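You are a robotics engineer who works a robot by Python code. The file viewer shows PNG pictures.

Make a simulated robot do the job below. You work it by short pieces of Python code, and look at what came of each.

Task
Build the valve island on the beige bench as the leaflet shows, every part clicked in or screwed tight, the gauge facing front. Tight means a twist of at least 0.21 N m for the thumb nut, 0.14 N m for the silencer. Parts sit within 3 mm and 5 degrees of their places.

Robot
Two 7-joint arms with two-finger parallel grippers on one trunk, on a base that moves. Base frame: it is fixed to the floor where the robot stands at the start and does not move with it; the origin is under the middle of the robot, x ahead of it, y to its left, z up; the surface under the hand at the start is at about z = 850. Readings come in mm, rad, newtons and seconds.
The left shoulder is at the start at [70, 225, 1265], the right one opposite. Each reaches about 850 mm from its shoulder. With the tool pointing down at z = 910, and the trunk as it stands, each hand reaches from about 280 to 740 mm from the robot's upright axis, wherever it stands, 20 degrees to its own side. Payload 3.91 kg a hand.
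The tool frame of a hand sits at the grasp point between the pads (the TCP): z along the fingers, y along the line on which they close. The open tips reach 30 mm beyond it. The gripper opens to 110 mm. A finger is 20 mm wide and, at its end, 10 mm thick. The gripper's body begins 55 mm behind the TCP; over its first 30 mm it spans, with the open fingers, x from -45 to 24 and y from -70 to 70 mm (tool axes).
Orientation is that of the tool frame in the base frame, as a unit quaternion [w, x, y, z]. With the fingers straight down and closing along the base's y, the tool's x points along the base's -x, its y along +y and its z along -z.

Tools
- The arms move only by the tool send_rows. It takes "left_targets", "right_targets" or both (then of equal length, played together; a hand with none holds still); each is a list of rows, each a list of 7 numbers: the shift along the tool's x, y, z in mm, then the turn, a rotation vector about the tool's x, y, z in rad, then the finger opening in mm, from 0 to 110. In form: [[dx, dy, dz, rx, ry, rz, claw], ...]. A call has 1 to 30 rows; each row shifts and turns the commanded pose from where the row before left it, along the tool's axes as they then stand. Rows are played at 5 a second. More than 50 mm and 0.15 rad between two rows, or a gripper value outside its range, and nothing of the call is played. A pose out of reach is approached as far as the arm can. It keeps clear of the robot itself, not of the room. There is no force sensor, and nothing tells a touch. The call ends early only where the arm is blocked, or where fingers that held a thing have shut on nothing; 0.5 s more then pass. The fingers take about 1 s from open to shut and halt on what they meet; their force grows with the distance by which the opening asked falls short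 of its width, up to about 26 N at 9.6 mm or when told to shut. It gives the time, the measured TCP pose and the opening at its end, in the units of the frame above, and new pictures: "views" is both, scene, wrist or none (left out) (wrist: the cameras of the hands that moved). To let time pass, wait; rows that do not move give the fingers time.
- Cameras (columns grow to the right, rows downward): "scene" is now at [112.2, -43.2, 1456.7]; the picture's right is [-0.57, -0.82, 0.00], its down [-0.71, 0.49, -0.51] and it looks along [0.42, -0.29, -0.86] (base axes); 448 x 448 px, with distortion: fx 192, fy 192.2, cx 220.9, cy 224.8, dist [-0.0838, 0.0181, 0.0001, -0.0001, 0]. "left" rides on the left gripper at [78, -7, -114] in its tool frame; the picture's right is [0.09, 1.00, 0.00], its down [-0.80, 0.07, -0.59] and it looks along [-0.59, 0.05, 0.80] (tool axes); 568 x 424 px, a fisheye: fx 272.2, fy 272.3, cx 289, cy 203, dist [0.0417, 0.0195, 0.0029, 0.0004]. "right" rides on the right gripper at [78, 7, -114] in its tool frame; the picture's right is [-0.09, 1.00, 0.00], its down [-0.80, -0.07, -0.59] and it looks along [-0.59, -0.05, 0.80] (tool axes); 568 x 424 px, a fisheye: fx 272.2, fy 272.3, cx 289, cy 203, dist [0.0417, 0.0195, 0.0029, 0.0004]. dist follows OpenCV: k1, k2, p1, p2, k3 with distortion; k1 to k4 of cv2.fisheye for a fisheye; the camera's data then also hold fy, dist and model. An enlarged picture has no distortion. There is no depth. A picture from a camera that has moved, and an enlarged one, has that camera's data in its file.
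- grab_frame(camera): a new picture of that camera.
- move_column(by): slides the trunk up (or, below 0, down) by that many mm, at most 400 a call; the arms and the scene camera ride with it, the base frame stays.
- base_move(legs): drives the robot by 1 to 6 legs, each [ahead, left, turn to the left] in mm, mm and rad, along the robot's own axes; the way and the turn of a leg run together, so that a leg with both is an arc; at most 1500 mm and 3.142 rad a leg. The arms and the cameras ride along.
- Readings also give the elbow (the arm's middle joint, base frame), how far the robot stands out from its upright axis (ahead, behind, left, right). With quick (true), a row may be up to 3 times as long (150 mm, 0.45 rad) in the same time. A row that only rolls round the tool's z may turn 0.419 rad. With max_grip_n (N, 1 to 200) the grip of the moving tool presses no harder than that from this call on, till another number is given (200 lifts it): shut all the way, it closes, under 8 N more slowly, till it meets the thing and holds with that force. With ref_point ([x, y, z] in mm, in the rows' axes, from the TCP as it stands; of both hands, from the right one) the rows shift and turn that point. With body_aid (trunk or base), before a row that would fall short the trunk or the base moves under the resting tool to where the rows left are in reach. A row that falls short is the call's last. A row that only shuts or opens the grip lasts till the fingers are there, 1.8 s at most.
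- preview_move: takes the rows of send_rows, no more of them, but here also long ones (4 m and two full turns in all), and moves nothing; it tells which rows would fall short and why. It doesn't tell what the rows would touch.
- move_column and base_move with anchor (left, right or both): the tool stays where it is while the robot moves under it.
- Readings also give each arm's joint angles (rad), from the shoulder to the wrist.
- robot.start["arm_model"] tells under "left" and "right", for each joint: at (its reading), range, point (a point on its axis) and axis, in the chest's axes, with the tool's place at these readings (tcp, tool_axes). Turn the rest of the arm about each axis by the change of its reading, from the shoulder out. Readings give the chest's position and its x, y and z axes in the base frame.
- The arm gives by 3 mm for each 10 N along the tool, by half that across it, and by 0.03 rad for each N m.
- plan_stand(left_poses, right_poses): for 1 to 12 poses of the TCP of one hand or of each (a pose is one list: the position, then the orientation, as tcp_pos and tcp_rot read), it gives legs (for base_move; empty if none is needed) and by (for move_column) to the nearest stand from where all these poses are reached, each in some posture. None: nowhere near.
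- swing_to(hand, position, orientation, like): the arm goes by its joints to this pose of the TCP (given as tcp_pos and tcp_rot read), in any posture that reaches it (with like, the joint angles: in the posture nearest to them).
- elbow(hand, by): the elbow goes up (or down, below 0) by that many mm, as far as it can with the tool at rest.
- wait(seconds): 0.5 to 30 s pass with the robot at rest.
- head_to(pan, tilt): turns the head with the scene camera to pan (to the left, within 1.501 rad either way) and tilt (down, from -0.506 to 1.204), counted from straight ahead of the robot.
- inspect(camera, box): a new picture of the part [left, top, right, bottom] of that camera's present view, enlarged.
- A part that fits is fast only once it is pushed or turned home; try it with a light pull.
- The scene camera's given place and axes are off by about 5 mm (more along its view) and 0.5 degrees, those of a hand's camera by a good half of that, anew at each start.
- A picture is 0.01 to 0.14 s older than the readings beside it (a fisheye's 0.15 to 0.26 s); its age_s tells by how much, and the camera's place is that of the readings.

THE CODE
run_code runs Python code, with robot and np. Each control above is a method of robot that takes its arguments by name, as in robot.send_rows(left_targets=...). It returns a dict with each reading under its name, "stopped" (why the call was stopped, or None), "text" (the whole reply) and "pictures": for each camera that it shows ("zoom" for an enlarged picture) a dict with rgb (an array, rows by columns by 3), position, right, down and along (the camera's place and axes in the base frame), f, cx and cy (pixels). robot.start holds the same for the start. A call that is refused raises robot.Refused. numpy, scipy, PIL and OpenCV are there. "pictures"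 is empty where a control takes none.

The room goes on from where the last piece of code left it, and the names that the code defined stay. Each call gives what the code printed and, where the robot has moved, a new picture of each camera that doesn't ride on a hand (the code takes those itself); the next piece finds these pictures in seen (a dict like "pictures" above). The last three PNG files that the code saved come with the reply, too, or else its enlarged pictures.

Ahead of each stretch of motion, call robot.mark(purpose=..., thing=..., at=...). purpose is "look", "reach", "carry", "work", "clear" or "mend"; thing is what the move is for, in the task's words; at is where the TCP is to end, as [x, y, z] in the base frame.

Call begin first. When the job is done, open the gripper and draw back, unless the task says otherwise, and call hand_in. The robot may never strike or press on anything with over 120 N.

Request:
begin()

```text
The code runs in /workdir/runs/start0.
time_s: 0.0
left_tcp_pos: [528.3, -25.5, 1153.1]
left_tcp_rot: [-0.001, 0.0, 1.0, 0.0]
left_finger_gap: 109.8
left_joint angles: [2.126, -0.026, -1.939, 1.166, -1.459, 0.653, 2.697]
left_elbow: [332.2, 198.2, 1419.0]
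right_tcp_pos: [361.4, -519.7, 1113.0]
right_tcp_rot: [-0.001, 0.0, 1.0, 0.001]
right_finger_gap: 110.1
right_joint angles: [0.059, 2.304, -0.354, 1.847, -1.086, 0.627, 1.848]
right_elbow: [79.3, -455.0, 1461.7]
trunk travel left (down, up): [-760.0, 180.0]
robot x, y, heading: [2.3, 1.8, 0.003]
stands out: [579.0, 265.0, 283.0, 589.0]
chest position: [5.2, -3.5, 1264.4]
chest axes: [[1.0, 0.0, -0.0037], [0.0, 1.0, 0.0023], [0.0037, -0.0023, 1.0]]
head pan, tilt: [-0.611, 1.033]
at 0 s; pictures: scene
```

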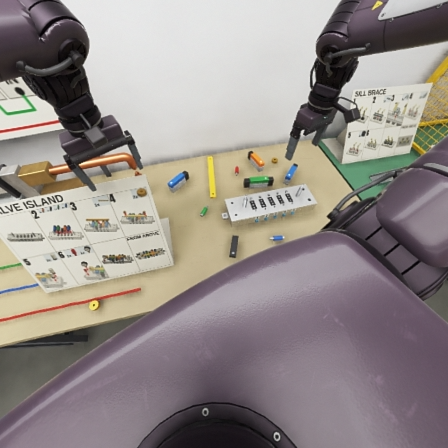

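```python
from PIL import Image
import cv2, json
print({k:(v if k not in('pictures',) else list(v)) for k,v in robot.start.items()})
def save(p,name,scale=1):
    im=Image.fromarray(p['rgb'] if isinstance(p,dict) else p)
    if scale!=1: im=im.resize((int(im.width*scale),int(im.height*scale)),Image.LANCZOS)
    im.save(name)
r=robot.inspect(camera='scene',box=[0,165,180,305]); print(r['text']); z=r['pictures']['zoom']; print({k:(v if k!='rgb' else v.shape) for k,v in z.items()}); save(z,'a.png')
r=robot.inspect(camera='scene',box=[160,130,330,270]); z=r['pictures']['zoom'];save(z,'b.png')
```

```text
{'stopped': None, 'text': 'time_s: 0.0\nleft_tcp_pos: [528.3, -25.5, 1153.1]\nleft_tcp_rot: [-0.001, 0.0, 1.0, 0.0]\nleft_finger_gap: 109.8\nleft_joint angles: [2.126, -0.026, -1.939, 1.166, -1.459, 0.653, 2.697]\nleft_elbow: [332.2, 198.2, 1419.0]\nright_tcp_pos: [361.4, -519.7, 1113.0]\nright_tcp_rot: [-0.001, 0.0, 1.0, 0.001]\nright_finger_gap: 110.1\nright_joint angles: [0.059, 2.304, -0.354, 1.847, -1.086, 0.627, 1.848]\nright_elbow: [79.3, -455.0, 1461.7]\ntrunk travel left (down, up): [-760.0, 180.0]\nrobot x, y, heading: [2.3, 1.8, 0.003]\nstands out: [579.0, 265.0, 283.0, 589.0]\nchest position: [5.2, -3.5, 1264.4]\nchest axes: [[1.0, 0.0, -0.0037], [0.0, 1.0, 0.0023], [0.0037, -0.0023, 1.0]]\nhead pan, tilt: [-0.611, 1.033]', 'time_s': 0.0, 'left_tcp_pos': [528.3, -25.5, 1153.1], 'left_tcp_rot': [-0.001, 0.0, 1.0, 0.0], 'left_finger_gap': 109.8, 'left_joint angles': [2.126, -0.026, -1.939, 1.166, -1.459, 0.653, 2.697], 'left_elbow': [332.2, 198.2, 1419.0], 'right_tcp_pos': [361.4, -519.7, 1113.0], 'right_tcp_rot': [-0.001, 0.0, 1.0, 0.001], 'right_finger_gap': 110.1, 'right_joint angles': [0.059, 2.304, -0.354, 1.847, -1.086, 0.627, 1.848], 'right_elbow': [79.3, -455.0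, 1461.7], 'trunk travel left (down, up)': [-760.0, 180.0], 'robot x, y, heading': [2.3, 1.8, 0.003], 'stands out': [579.0, 265.0, 283.0, 589.0], 'chest position': [5.2, -3.5, 1264.4], 'chest axes': [[1.0, 0.0, -0.0037], [0.0, 1.0, 0.0023], [0.0037, -0.0023, 1.0]], 'head pan, tilt': [-0.611, 1.033], 'pictures': ['scene', 'right', 'left'], 'arm_model': {'left': {'at': [2.12564, -0.0267, -1.93836, 1.16588, -1.45962, 0.65328, 2.69601], 'range': [[-1.15192, 2.96706], [-0.40143, 2.56563], [-2.56563, 2.56563], [0.03491, 2.51327], [-1.46608, 1.46608], [-2.00713, 2.00713], [-3.00197, 3.00197]], 'point': [[65.4, 157.9, 0.1], [65.4, 227.9, -0.1], [141.7, 225.6, 47.6], [323.1, 201.6, 152.5], [476.8, -38.9, 141.5], [518.4, -19.5, 82.2], [518.8, -19.7, 27.2]], 'axis': [[0.0, -1.0, 0.0023], [-0.53, 0.002, 0.848], [-0.8477, 0.0254, -0.5298], [0.5027, 0.3574, -0.7871], [-0.7125, -0.3444, -0.6114], [-0.4308, 0.9024, -0.0063], [-0.0068, 0.0038, 1.0]], 'slides': [False, False, False, False, False, False, False], 'tcp': [519.7, -20.2, -107.8], 'tool_axes': [[-1.0, 0.0003, -0.0068], [0.0003, 1.0, -0.0038], [0.0068, -0.0038, -1.0]]}, 'right': {'at': [0.05882, 2.30296, -0.3536, 1.84603, -1.08612, 0.62605, 1.84848], 'range': [[-1.15192, 2.96706], [-0.40143, 2.56563], [-2.56563, 2.56563], [0.03491, 2.51327], [-1.46608, 1.46608], [-2.00713, 2.00713], [-3.00197, 3.00197]], 'point': [[65.4, -152.1, 0.8], [65.4, -222.1, 0.9], [61.6, -288.9, 61.1], [71.9, -449.4, 197.7], [340.7, -471.1, 103.4], [353.1, -513.5, 42.8], [353.4, -513.7, -12.2]], 'axis': [[0.0, -1.0, 0.0023], [-0.998, -0.0001, -0.0624], [-0.0418, -0.7422, 0.6689], [0.302, 0.6288, 0.7165], [0.2187, -0.7773, 0.5899], [0.9617, 0.274, 0.0046], [0.0057, -0.0035, -1.0]], 'slides': [False, False, False, False, False, False, False], 'tcp': [354.2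, -514.2, -147.2], 'tool_axes': [[-1.0, 0.0001, -0.0057], [0.0001, 1.0, -0.0035], [0.0057, -0.0035, -1.0]]}}}
2.22 times; it has an f, cx and cy of its own
{'position': array([ 112.2,  -43.2, 1456.7]), 'right': array([-5.738e-01, -8.190e-01,  2.000e-04]), 'down': array([-0.7052,  0.4939, -0.5087]), 'along': array([ 0.4165, -0.292 , -0.861 ]), 'f': 425.4, 'cx': 538.9, 'cy': 199.0, 'age_s': 0.025, 'rgb': (448, 448, 3)}
at 0 s; pictures: a.png, b.png
```

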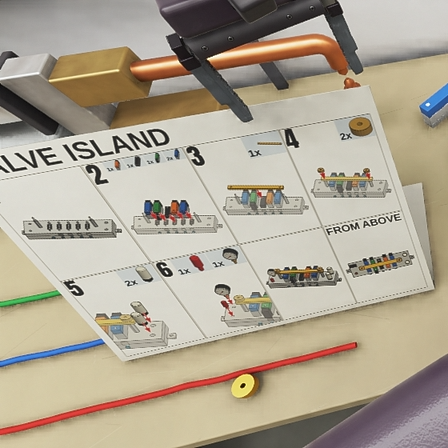

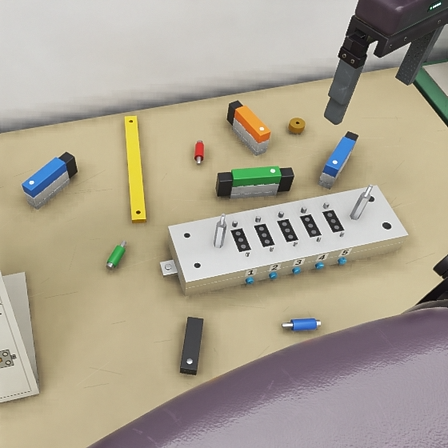

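```python
def zoom(cam,box):
    return robot.inspect(camera=cam,box=[float(b) for b in box])['pictures']['zoom']
def zc(cam,cx,cy,s):
    return zoom(cam,[cx-s/2,cy-s/2,cx+s/2,cy+s/2])
def grid(ims,cols,name,scale=1):
    ims=[i['rgb'] if isinstance(i,dict) else i for i in ims]
    h=max(i.shape[0] for i in ims); w=max(i.shape[1] for i in ims)
    rows=(len(ims)+cols-1)//cols
    out=np.zeros((h*rows,w*cols,3),np.uint8)
    for k,i in enumerate(ims):
        out[(k//cols)*h:(k//cols)*h+i.shape[0],(k%cols)*w:(k%cols)*w+i.shape[1]]=i
    save(out,name,scale)
P=[(28,231),(63,225),(98,217),(135,208),(48,272),(88,264),(117,258),(150,251)]
zs=[zc('scene',x,y,54) for x,y in P]
grid(zs[:4],2,'a.png',1.5); grid(zs[4:],2,'b.png',1.5)
grid([robot.start['pictures']['left'],robot.start['pictures']['right']],1,'c.png',1.5)
```

```text
at 0 s; pictures: a.png, b.png, c.png
```

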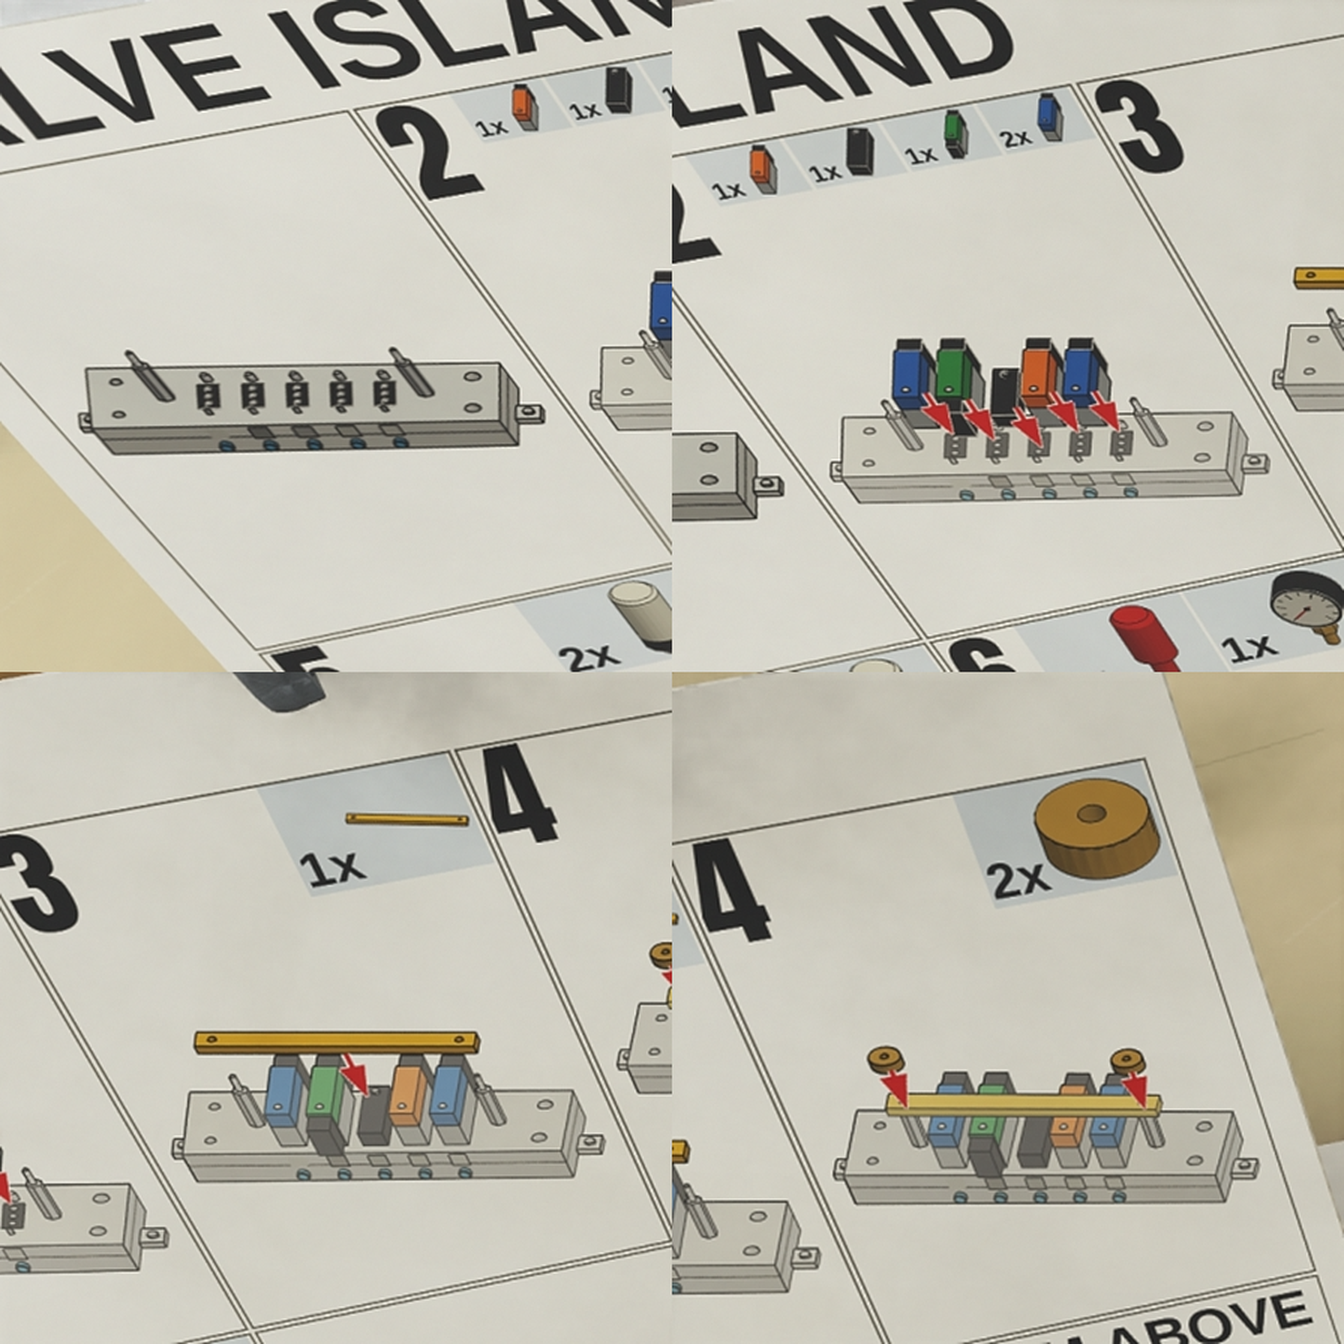

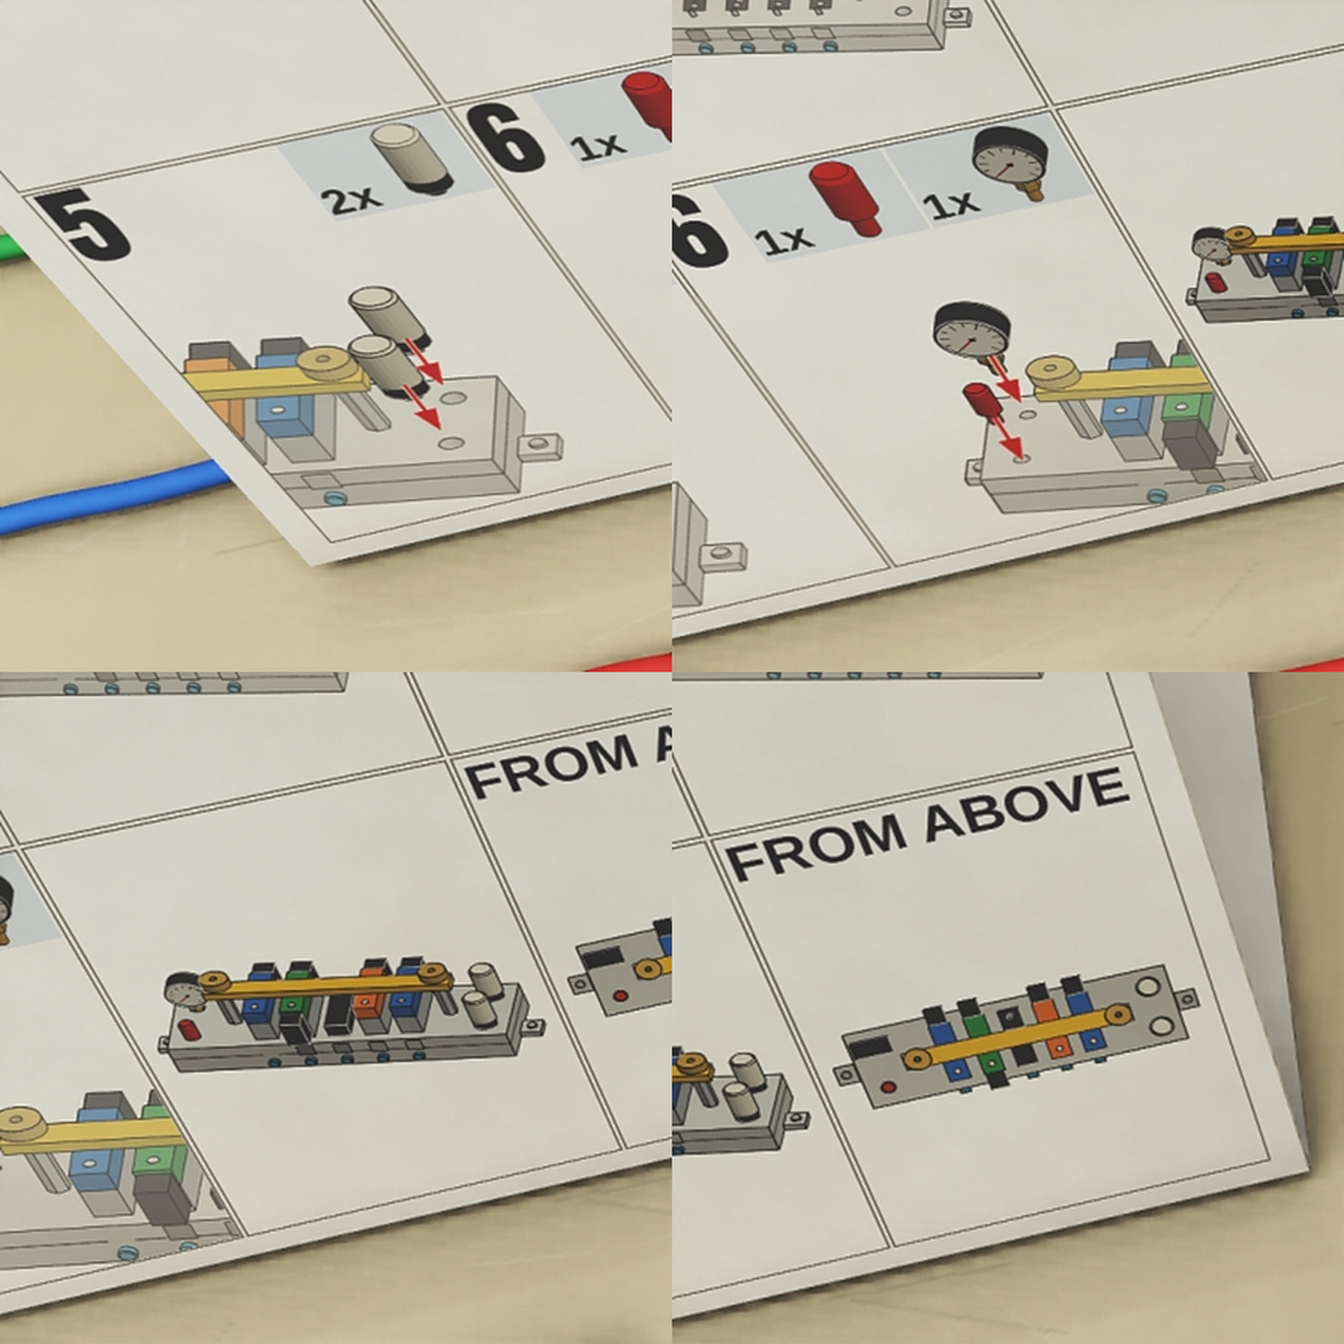

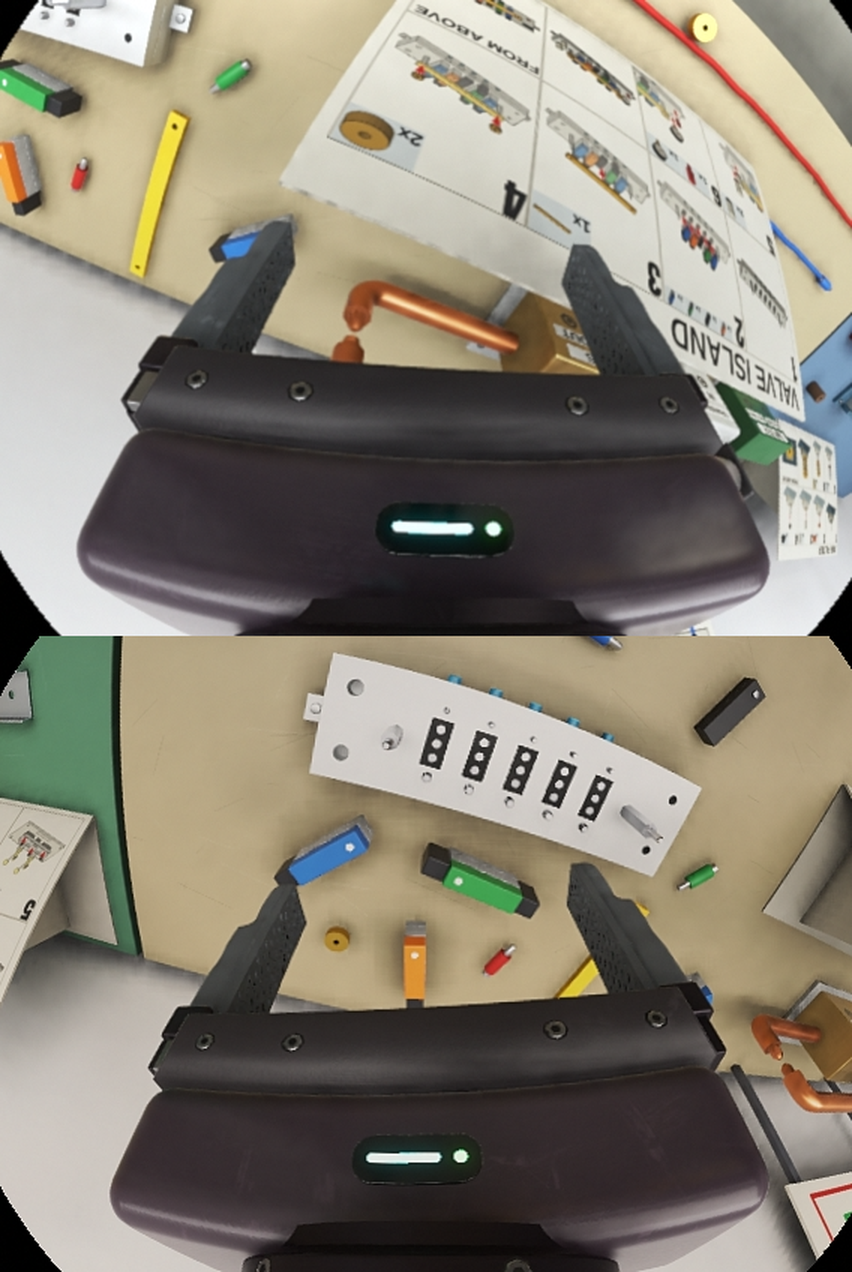

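```python
for c in ['scene','left','right']:
    print(c,{k:(v if k!='rgb' else v.shape) for k,v in robot.start['pictures'][c].items()})
def camR(p): return np.array([p['right'],p['down'],p['along']],float)
def K_(p): return np.array([[p['f'],0,p['cx']],[0,p.get('fy',p['f']),p['cy']],[0,0,1]],float)
def proj(p,X):
    X=np.atleast_2d(np.array(X,float)); c=(X-p['position'])@camR(p).T
    f=p['f']; fy=p.get('fy',f)
    if p.get('dist') is None:
        x=c[:,0]/c[:,2]; y=c[:,1]/c[:,2]
    elif len(p['dist'])==4:
        k=p['dist']; r=np.hypot(c[:,0],c[:,1]); th=np.arctan2(r,c[:,2]); td=th*(1+k[0]*th**2+k[1]*th**4+k[2]*th**6+k[3]*th**8)
        x=c[:,0]/(r+1e-12)*td; y=c[:,1]/(r+1e-12)*td
    else:
        k1,k2,p1,p2,k3=p['dist']; a=c[:,0]/c[:,2]; b=c[:,1]/c[:,2]; r2=a*a+b*b; g=1+k1*r2+k2*r2**2+k3*r2**3
        x=a*g+2*p1*a*b+p2*(r2+2*a*a); y=b*g+p1*(r2+2*b*b)+2*p2*a*b
    out=np.stack([f*x+p['cx'],fy*y+p['cy']],1)
    if p.get('dist') is None or len(p['dist'])!=4: out[c[:,2]<=0]=-1e4
    return out
def ray(p,u,v):
    pt=np.array([[[u,v]]],float)
    if p.get('dist') is None: x,y=(u-p['cx'])/p['f'],(v-p['cy'])/p.get('fy',p['f'])
    elif len(p['dist'])==4: x,y=cv2.fisheye.undistortPoints(pt,K_(p),np.array(p['dist'],float))[0,0]
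    else: x,y=cv2.undistortPointsIter(pt,K_(p),np.array(p['dist'],float),None,None,(3,100,1e-9))[0,0]
    d=np.array([x,y,1.])@camR(p); return d/np.linalg.norm(d)
def onz(p,u,v,z):
    d=ray(p,u,v); o=np.array(p['position'],float); return o+d*(z-o[2])/d[2]
def tri(obs):
    A=np.zeros((3,3));b=np.zeros(3)
    for p,u,v in obs:
        d=ray(p,u,v);M=np.eye(3)-np.outer(d,d);A+=M;b+=M@np.array(p['position'],float)
    X=np.linalg.solve(A,b)
    return X,[float(np.linalg.norm(np.cross(X-p['position'],ray(p,u,v)))) for p,u,v in obs]
def topview(p,x0,x1,y0,y1,z,s=1.0,step=50):
    # up = +x, left = +y
    xs=np.arange(x1,x0,-1/s); ys=np.arange(y1,y0,-1/s)
    Y,X=np.meshgrid(ys,xs); uv=proj(p,np.stack([X.ravel(),Y.ravel(),np.full(X.size,z)],1)).astype(np.float32)
    im=cv2.remap(p['rgb'],uv[:,0].reshape(X.shape),uv[:,1].reshape(X.shape),cv2.INTER_CUBIC)
    if step:
        for x in range(int(np.ceil(x0/step)*step),int(x1)+1,step):
            r=int(round((x1-x)*s)); cv2.line(im,(0,r),(8,r),(255,0,255),1); cv2.putText(im,str(x),(10,r+4),0,0.4,(255,0,255),1)
            for y in range(int(np.ceil(y0/step)*step),int(y1)+1,step):
                c=int(round((y1-y)*s)); cv2.circle(im,(c,r),1,(255,0,255),-1)
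        for y in range(int(np.ceil(y0/step)*step),int(y1)+1,step):
            c=int(round((y1-y)*s)); cv2.putText(im,str(y),(c-15,12),0,0.4,(255,0,255),1)
    return im
S0=robot.start['pictures']
save(topview(S0['scene'],-200,800,-900,400,850,0.9,100),'a.png')
save(topview(S0['right'],-200,800,-900,400,850,0.9,100),'b.png')
save(S0['scene'],'c.png',2.5)
```

```text
scene {'position': array([ 112.2,  -43.2, 1456.7]), 'right': array([-5.738e-01, -8.190e-01,  2.000e-04]), 'down': array([-0.7052,  0.4939, -0.5087]), 'along': array([ 0.4165, -0.292 , -0.861 ]), 'f': 192.0, 'cx': 220.9, 'cy': 224.8, 'fy': 192.2, 'dist': array([-0.0838,  0.0181,  0.0001, -0.0001,  0.    ]), 'model': 'radial', 'age_s': 0.025, 'rgb': (448, 448, 3)}
left {'position': array([ 450.1,  -33. , 1266.8]), 'right': array([-8.86e-02,  9.96e-01, -8.00e-04]), 'down': array([0.8009, 0.0717, 0.5944]), 'along': array([ 0.5922,  0.052 , -0.8042]), 'f': 272.2, 'cx': 289.0, 'cy': 203.0, 'fy': 272.3, 'dist': array([0.0417, 0.0195, 0.0029, 0.0004]), 'model': 'fisheye', 'age_s': 0.203, 'rgb': (424, 568, 3)}
right {'position': array([ 284.5, -512.1, 1226.6]), 'right': array([8.670e-02, 9.962e-01, 6.000e-04]), 'down': array([ 0.801 , -0.0701,  0.5945]), 'along': array([ 0.5923, -0.051 , -0.8041]), 'f': 272.2, 'cx': 289.0, 'cy': 203.0, 'fy': 272.3, 'dist': array([0.0417, 0.0195, 0.0029, 0.0004]), 'model': 'fisheye', 'age_s': 0.231, 'rgb': (424, 568, 3)}
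at 0 s; pictures: a.png, b.png, c.png
```

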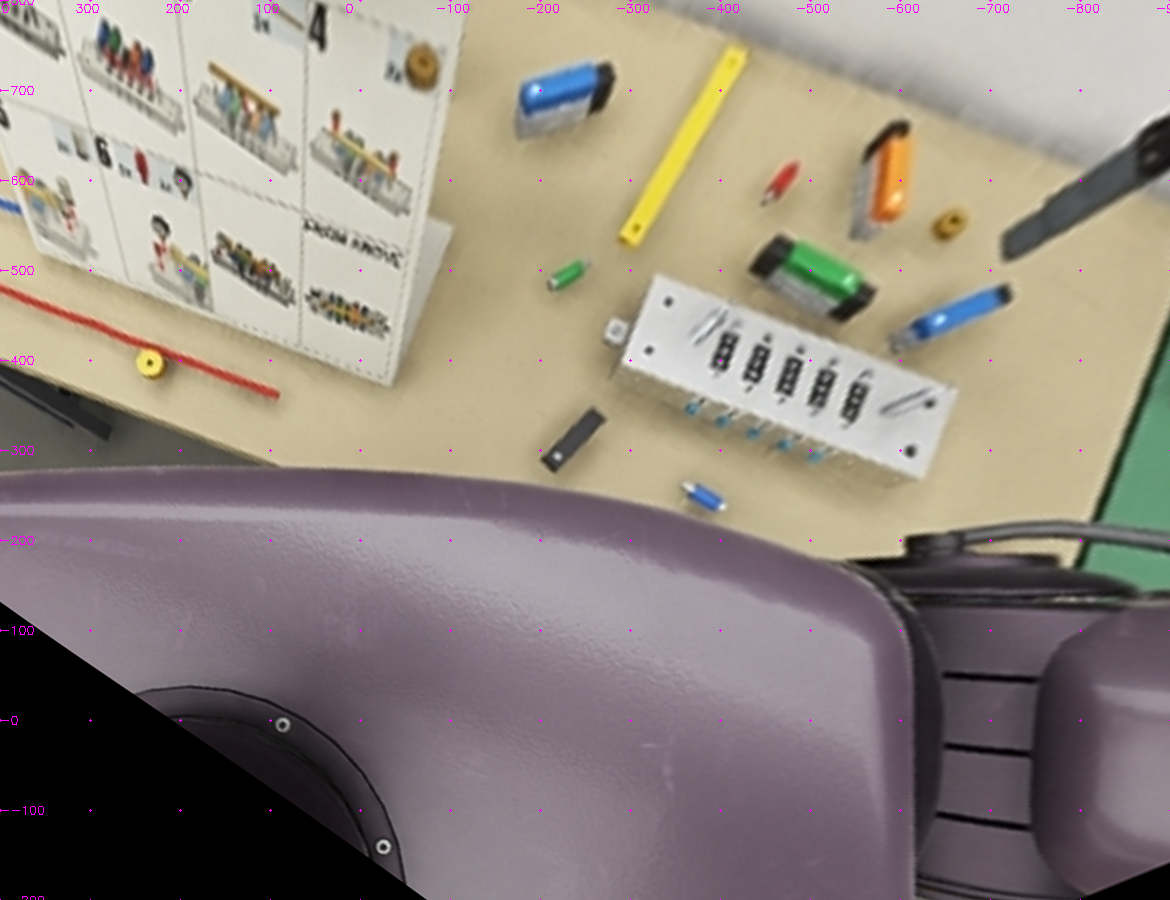

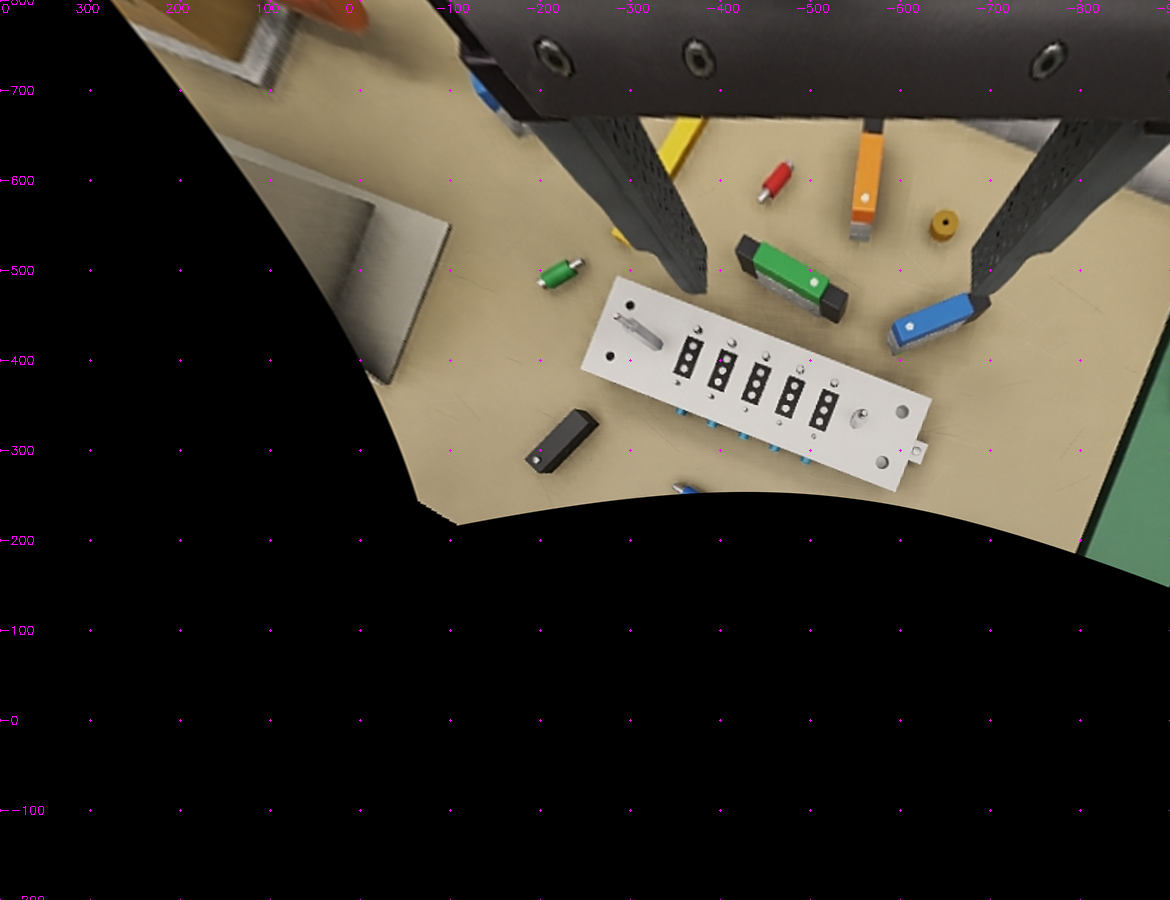

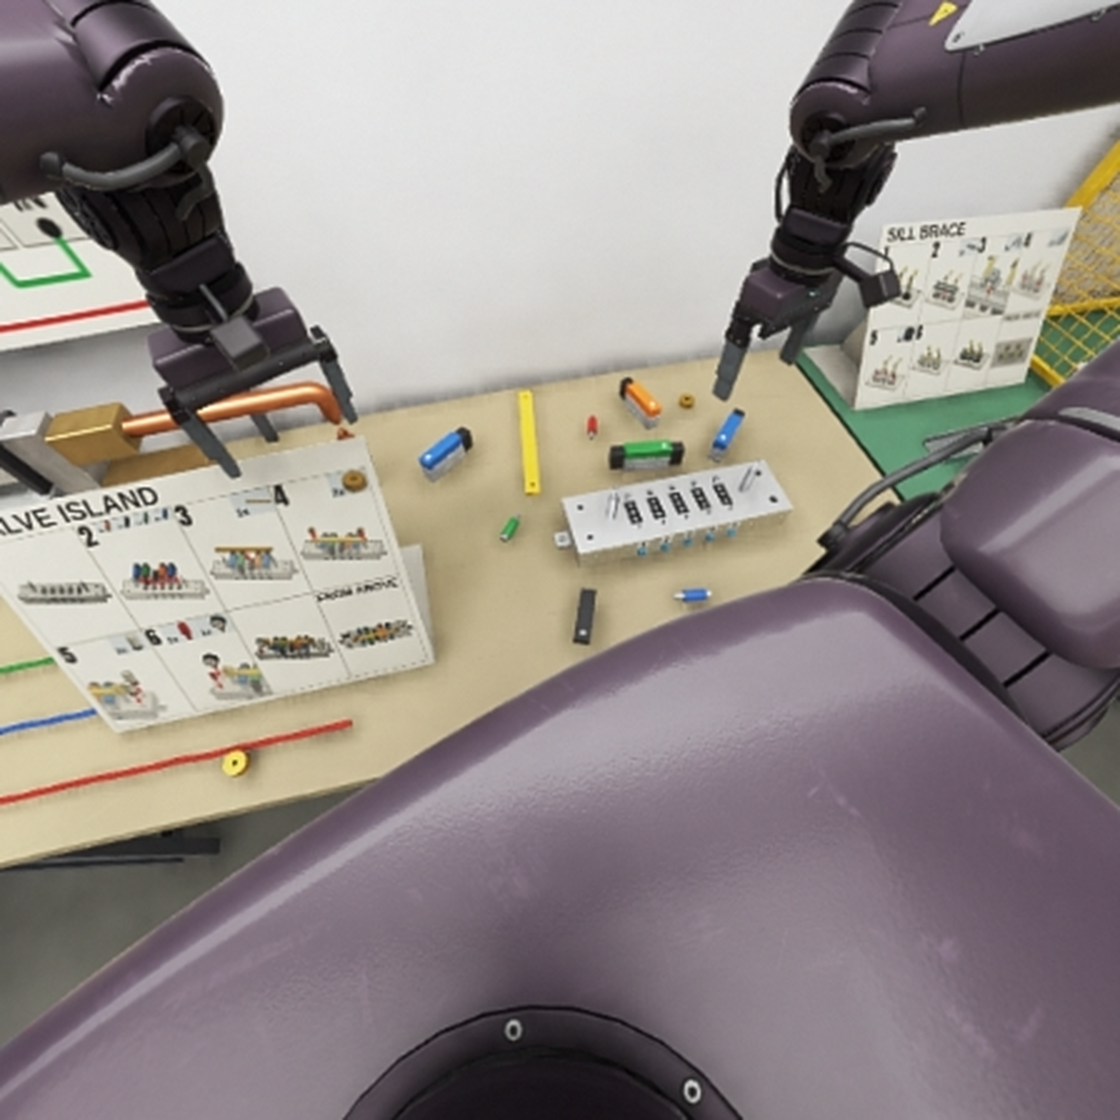

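```python
zs=[zc('scene',x,y,s) for x,y,s in [(94,305,30),(274,160,30),(237,170,30),(204,211,30),(277,238,30),(234,246,36)]]
grid(zs,3,'a.png',1)
zs=[zc('left',x,y,s) for x,y,s in [(500,70,130),(500,200,130),(500,300,130),(270,210,160)]]
grid(zs,2,'b.png',1.4)
save(topview(S0['left'],100,1300,-600,1200,850,0.7,100),'c.png')
```

```text
at 0 s; pictures: a.png, b.png, c.png
```

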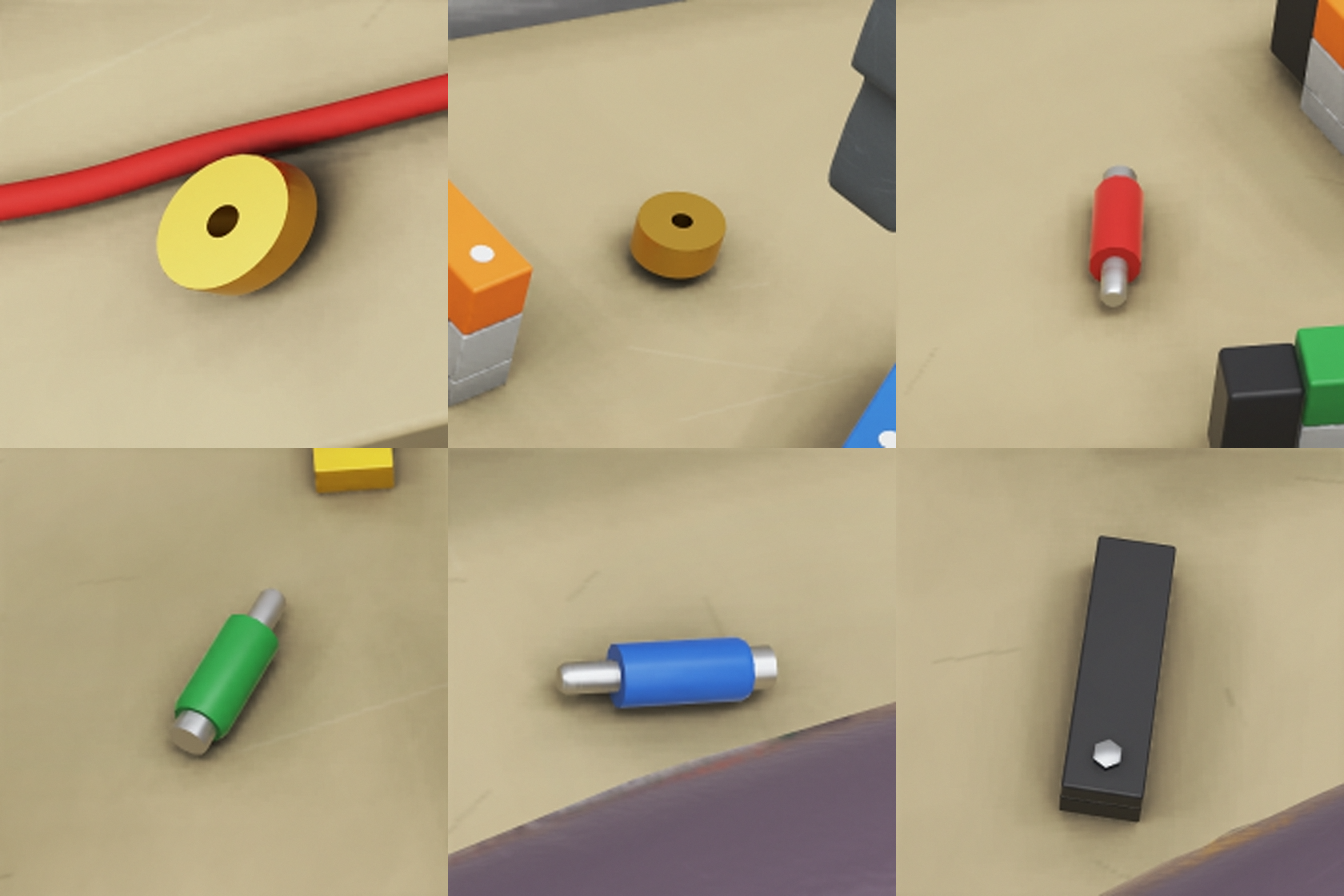

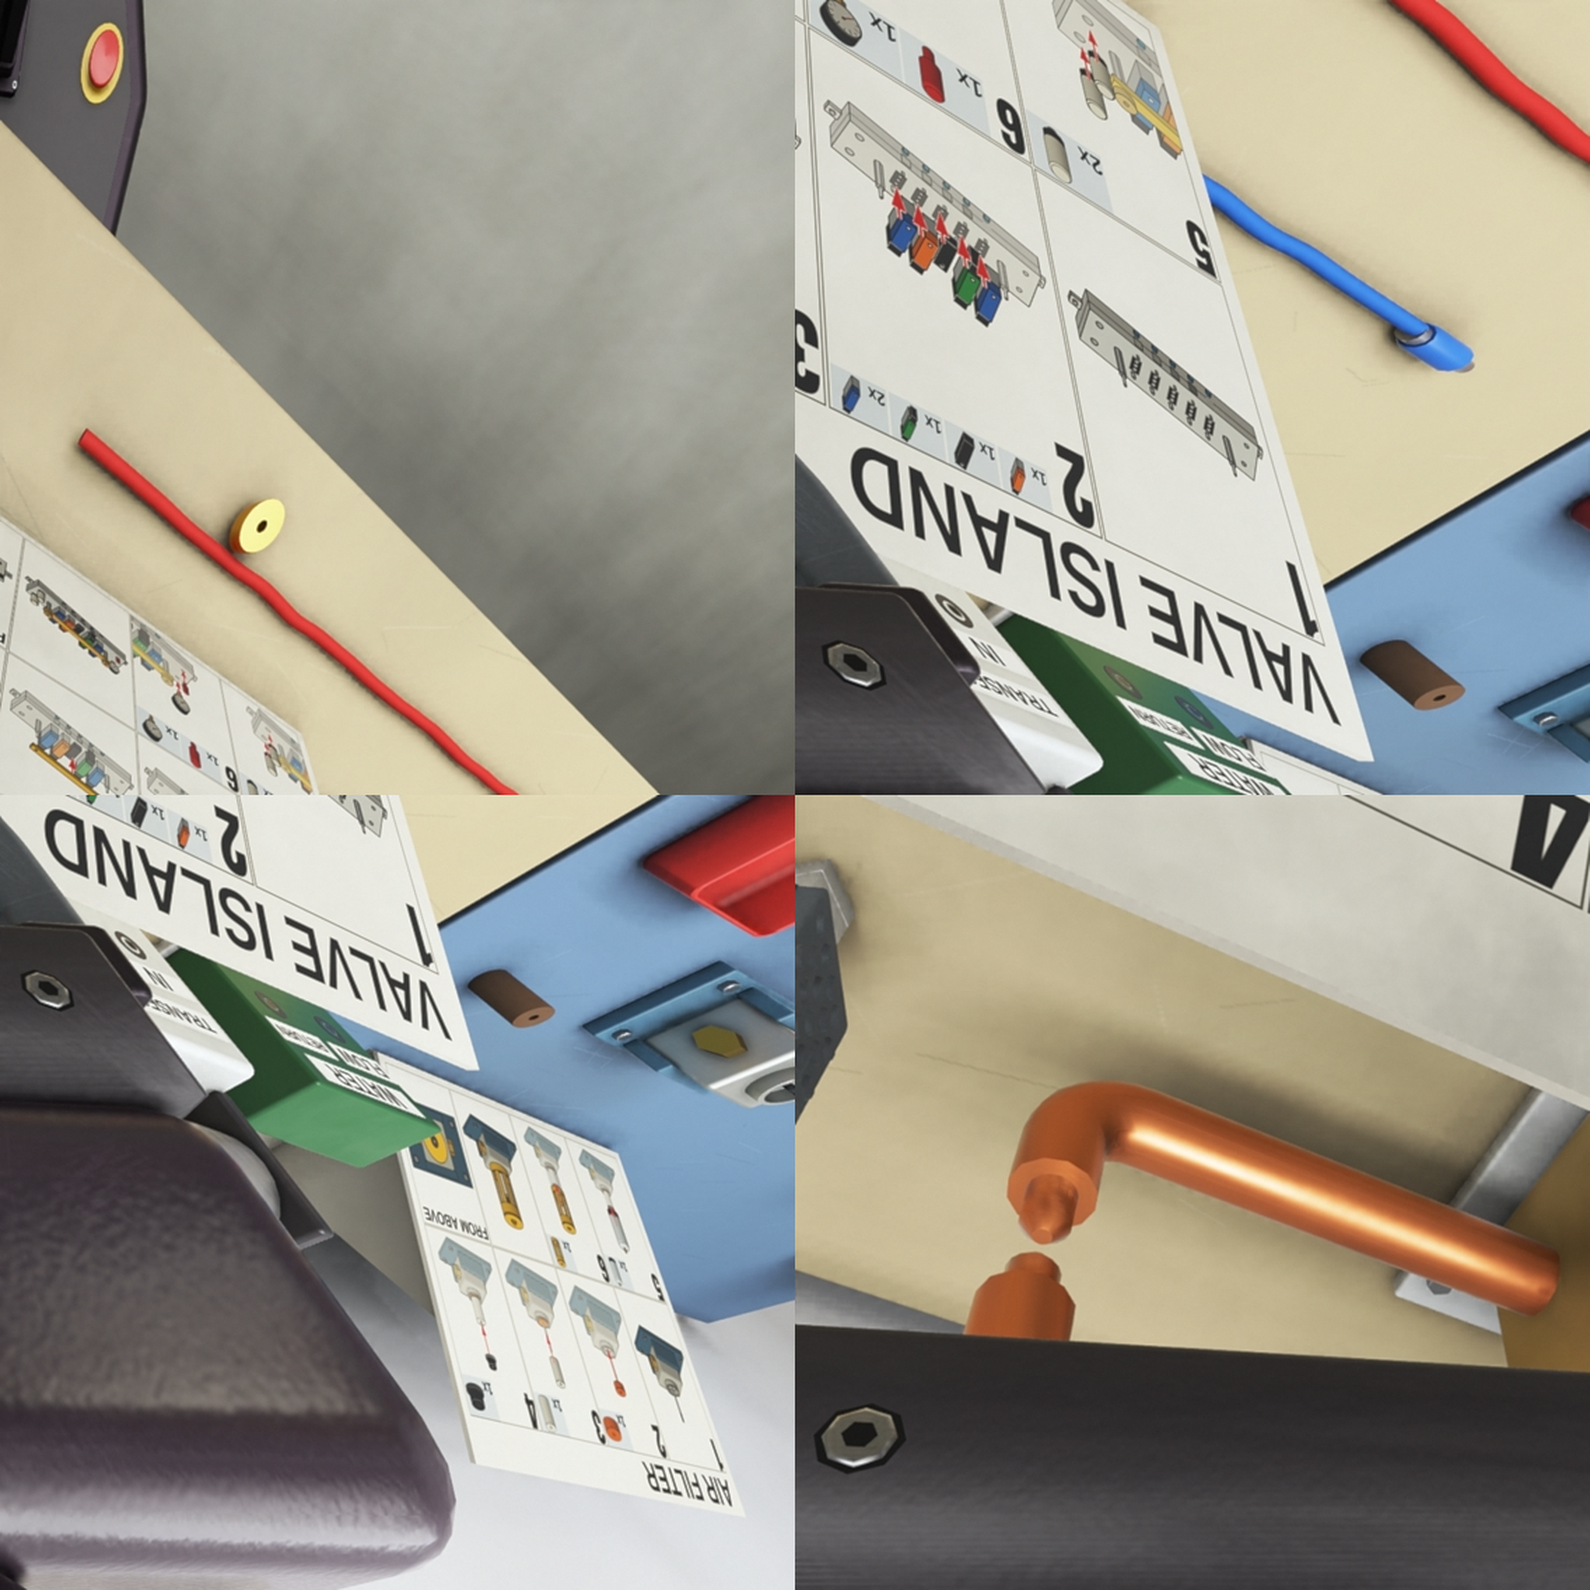

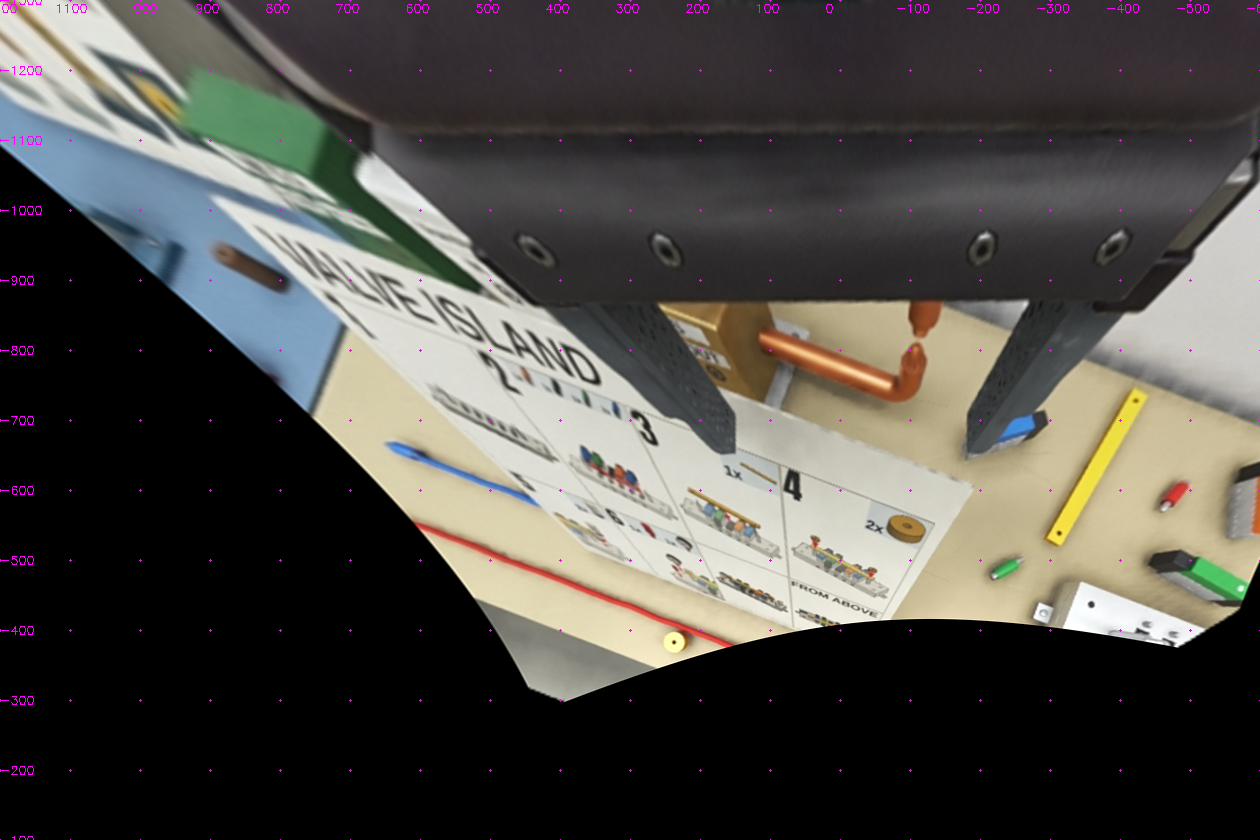

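```python
Z0={}
for n,(x,y,s) in dict(mR=(250,58,100),mM=(345,88,100),mL=(425,118,100),blueR=(215,145,90),green=(320,162,90),orange=(262,212,90),black=(487,50,80)).items():
    Z0[n]=zc('right',x,y,s)
print({k:(v if k!='rgb' else v.shape) for k,v in Z0['mR'].items()})
grid([Z0[n] for n in['mR','mM','mL','black']],2,'a.png',1.3)
grid([Z0[n] for n in['blueR','green','orange']],3,'b.png',1)
SZ0={}
for n,(x,y,s) in dict(mL=(241,210,45),mM=(270,205,45),mR=(298,198,45),blueL=(178,181,36),green=(258,183,40),orange=(256,160,36),blueR=(291,173,36),bar=(211,177,50)).items():
    SZ0[n]=zc('scene',x,y,s)
grid(list(SZ0.values()),3,'c.png',1.2)
print(tri([(S0['scene'],146,174.5),(S0['left'],187,121)]))
print(onz(S0['scene'],87,338,0),onz(S0['scene'],30,340,0))
```

```text
{'position': array([ 284.5, -512.1, 1226.6]), 'right': array([8.670e-02, 9.962e-01, 6.000e-04]), 'down': array([ 0.801 , -0.0701,  0.5945]), 'along': array([ 0.5923, -0.051 , -0.8041]), 'f': 1116.7, 'cx': 479.3, 'cy': 971.8, 'age_s': 0.231, 'rgb': (568, 568, 3)}
(array([ 507.08865354,  -90.08033383, 1112.77994126]), [0.32107537730945024, 0.32107537730939767])
[606.04301769 731.29797186   0.        ] [ 817.27051983 1084.10543604    0.        ]
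at 0 s; pictures: a.png, b.png, c.png
```

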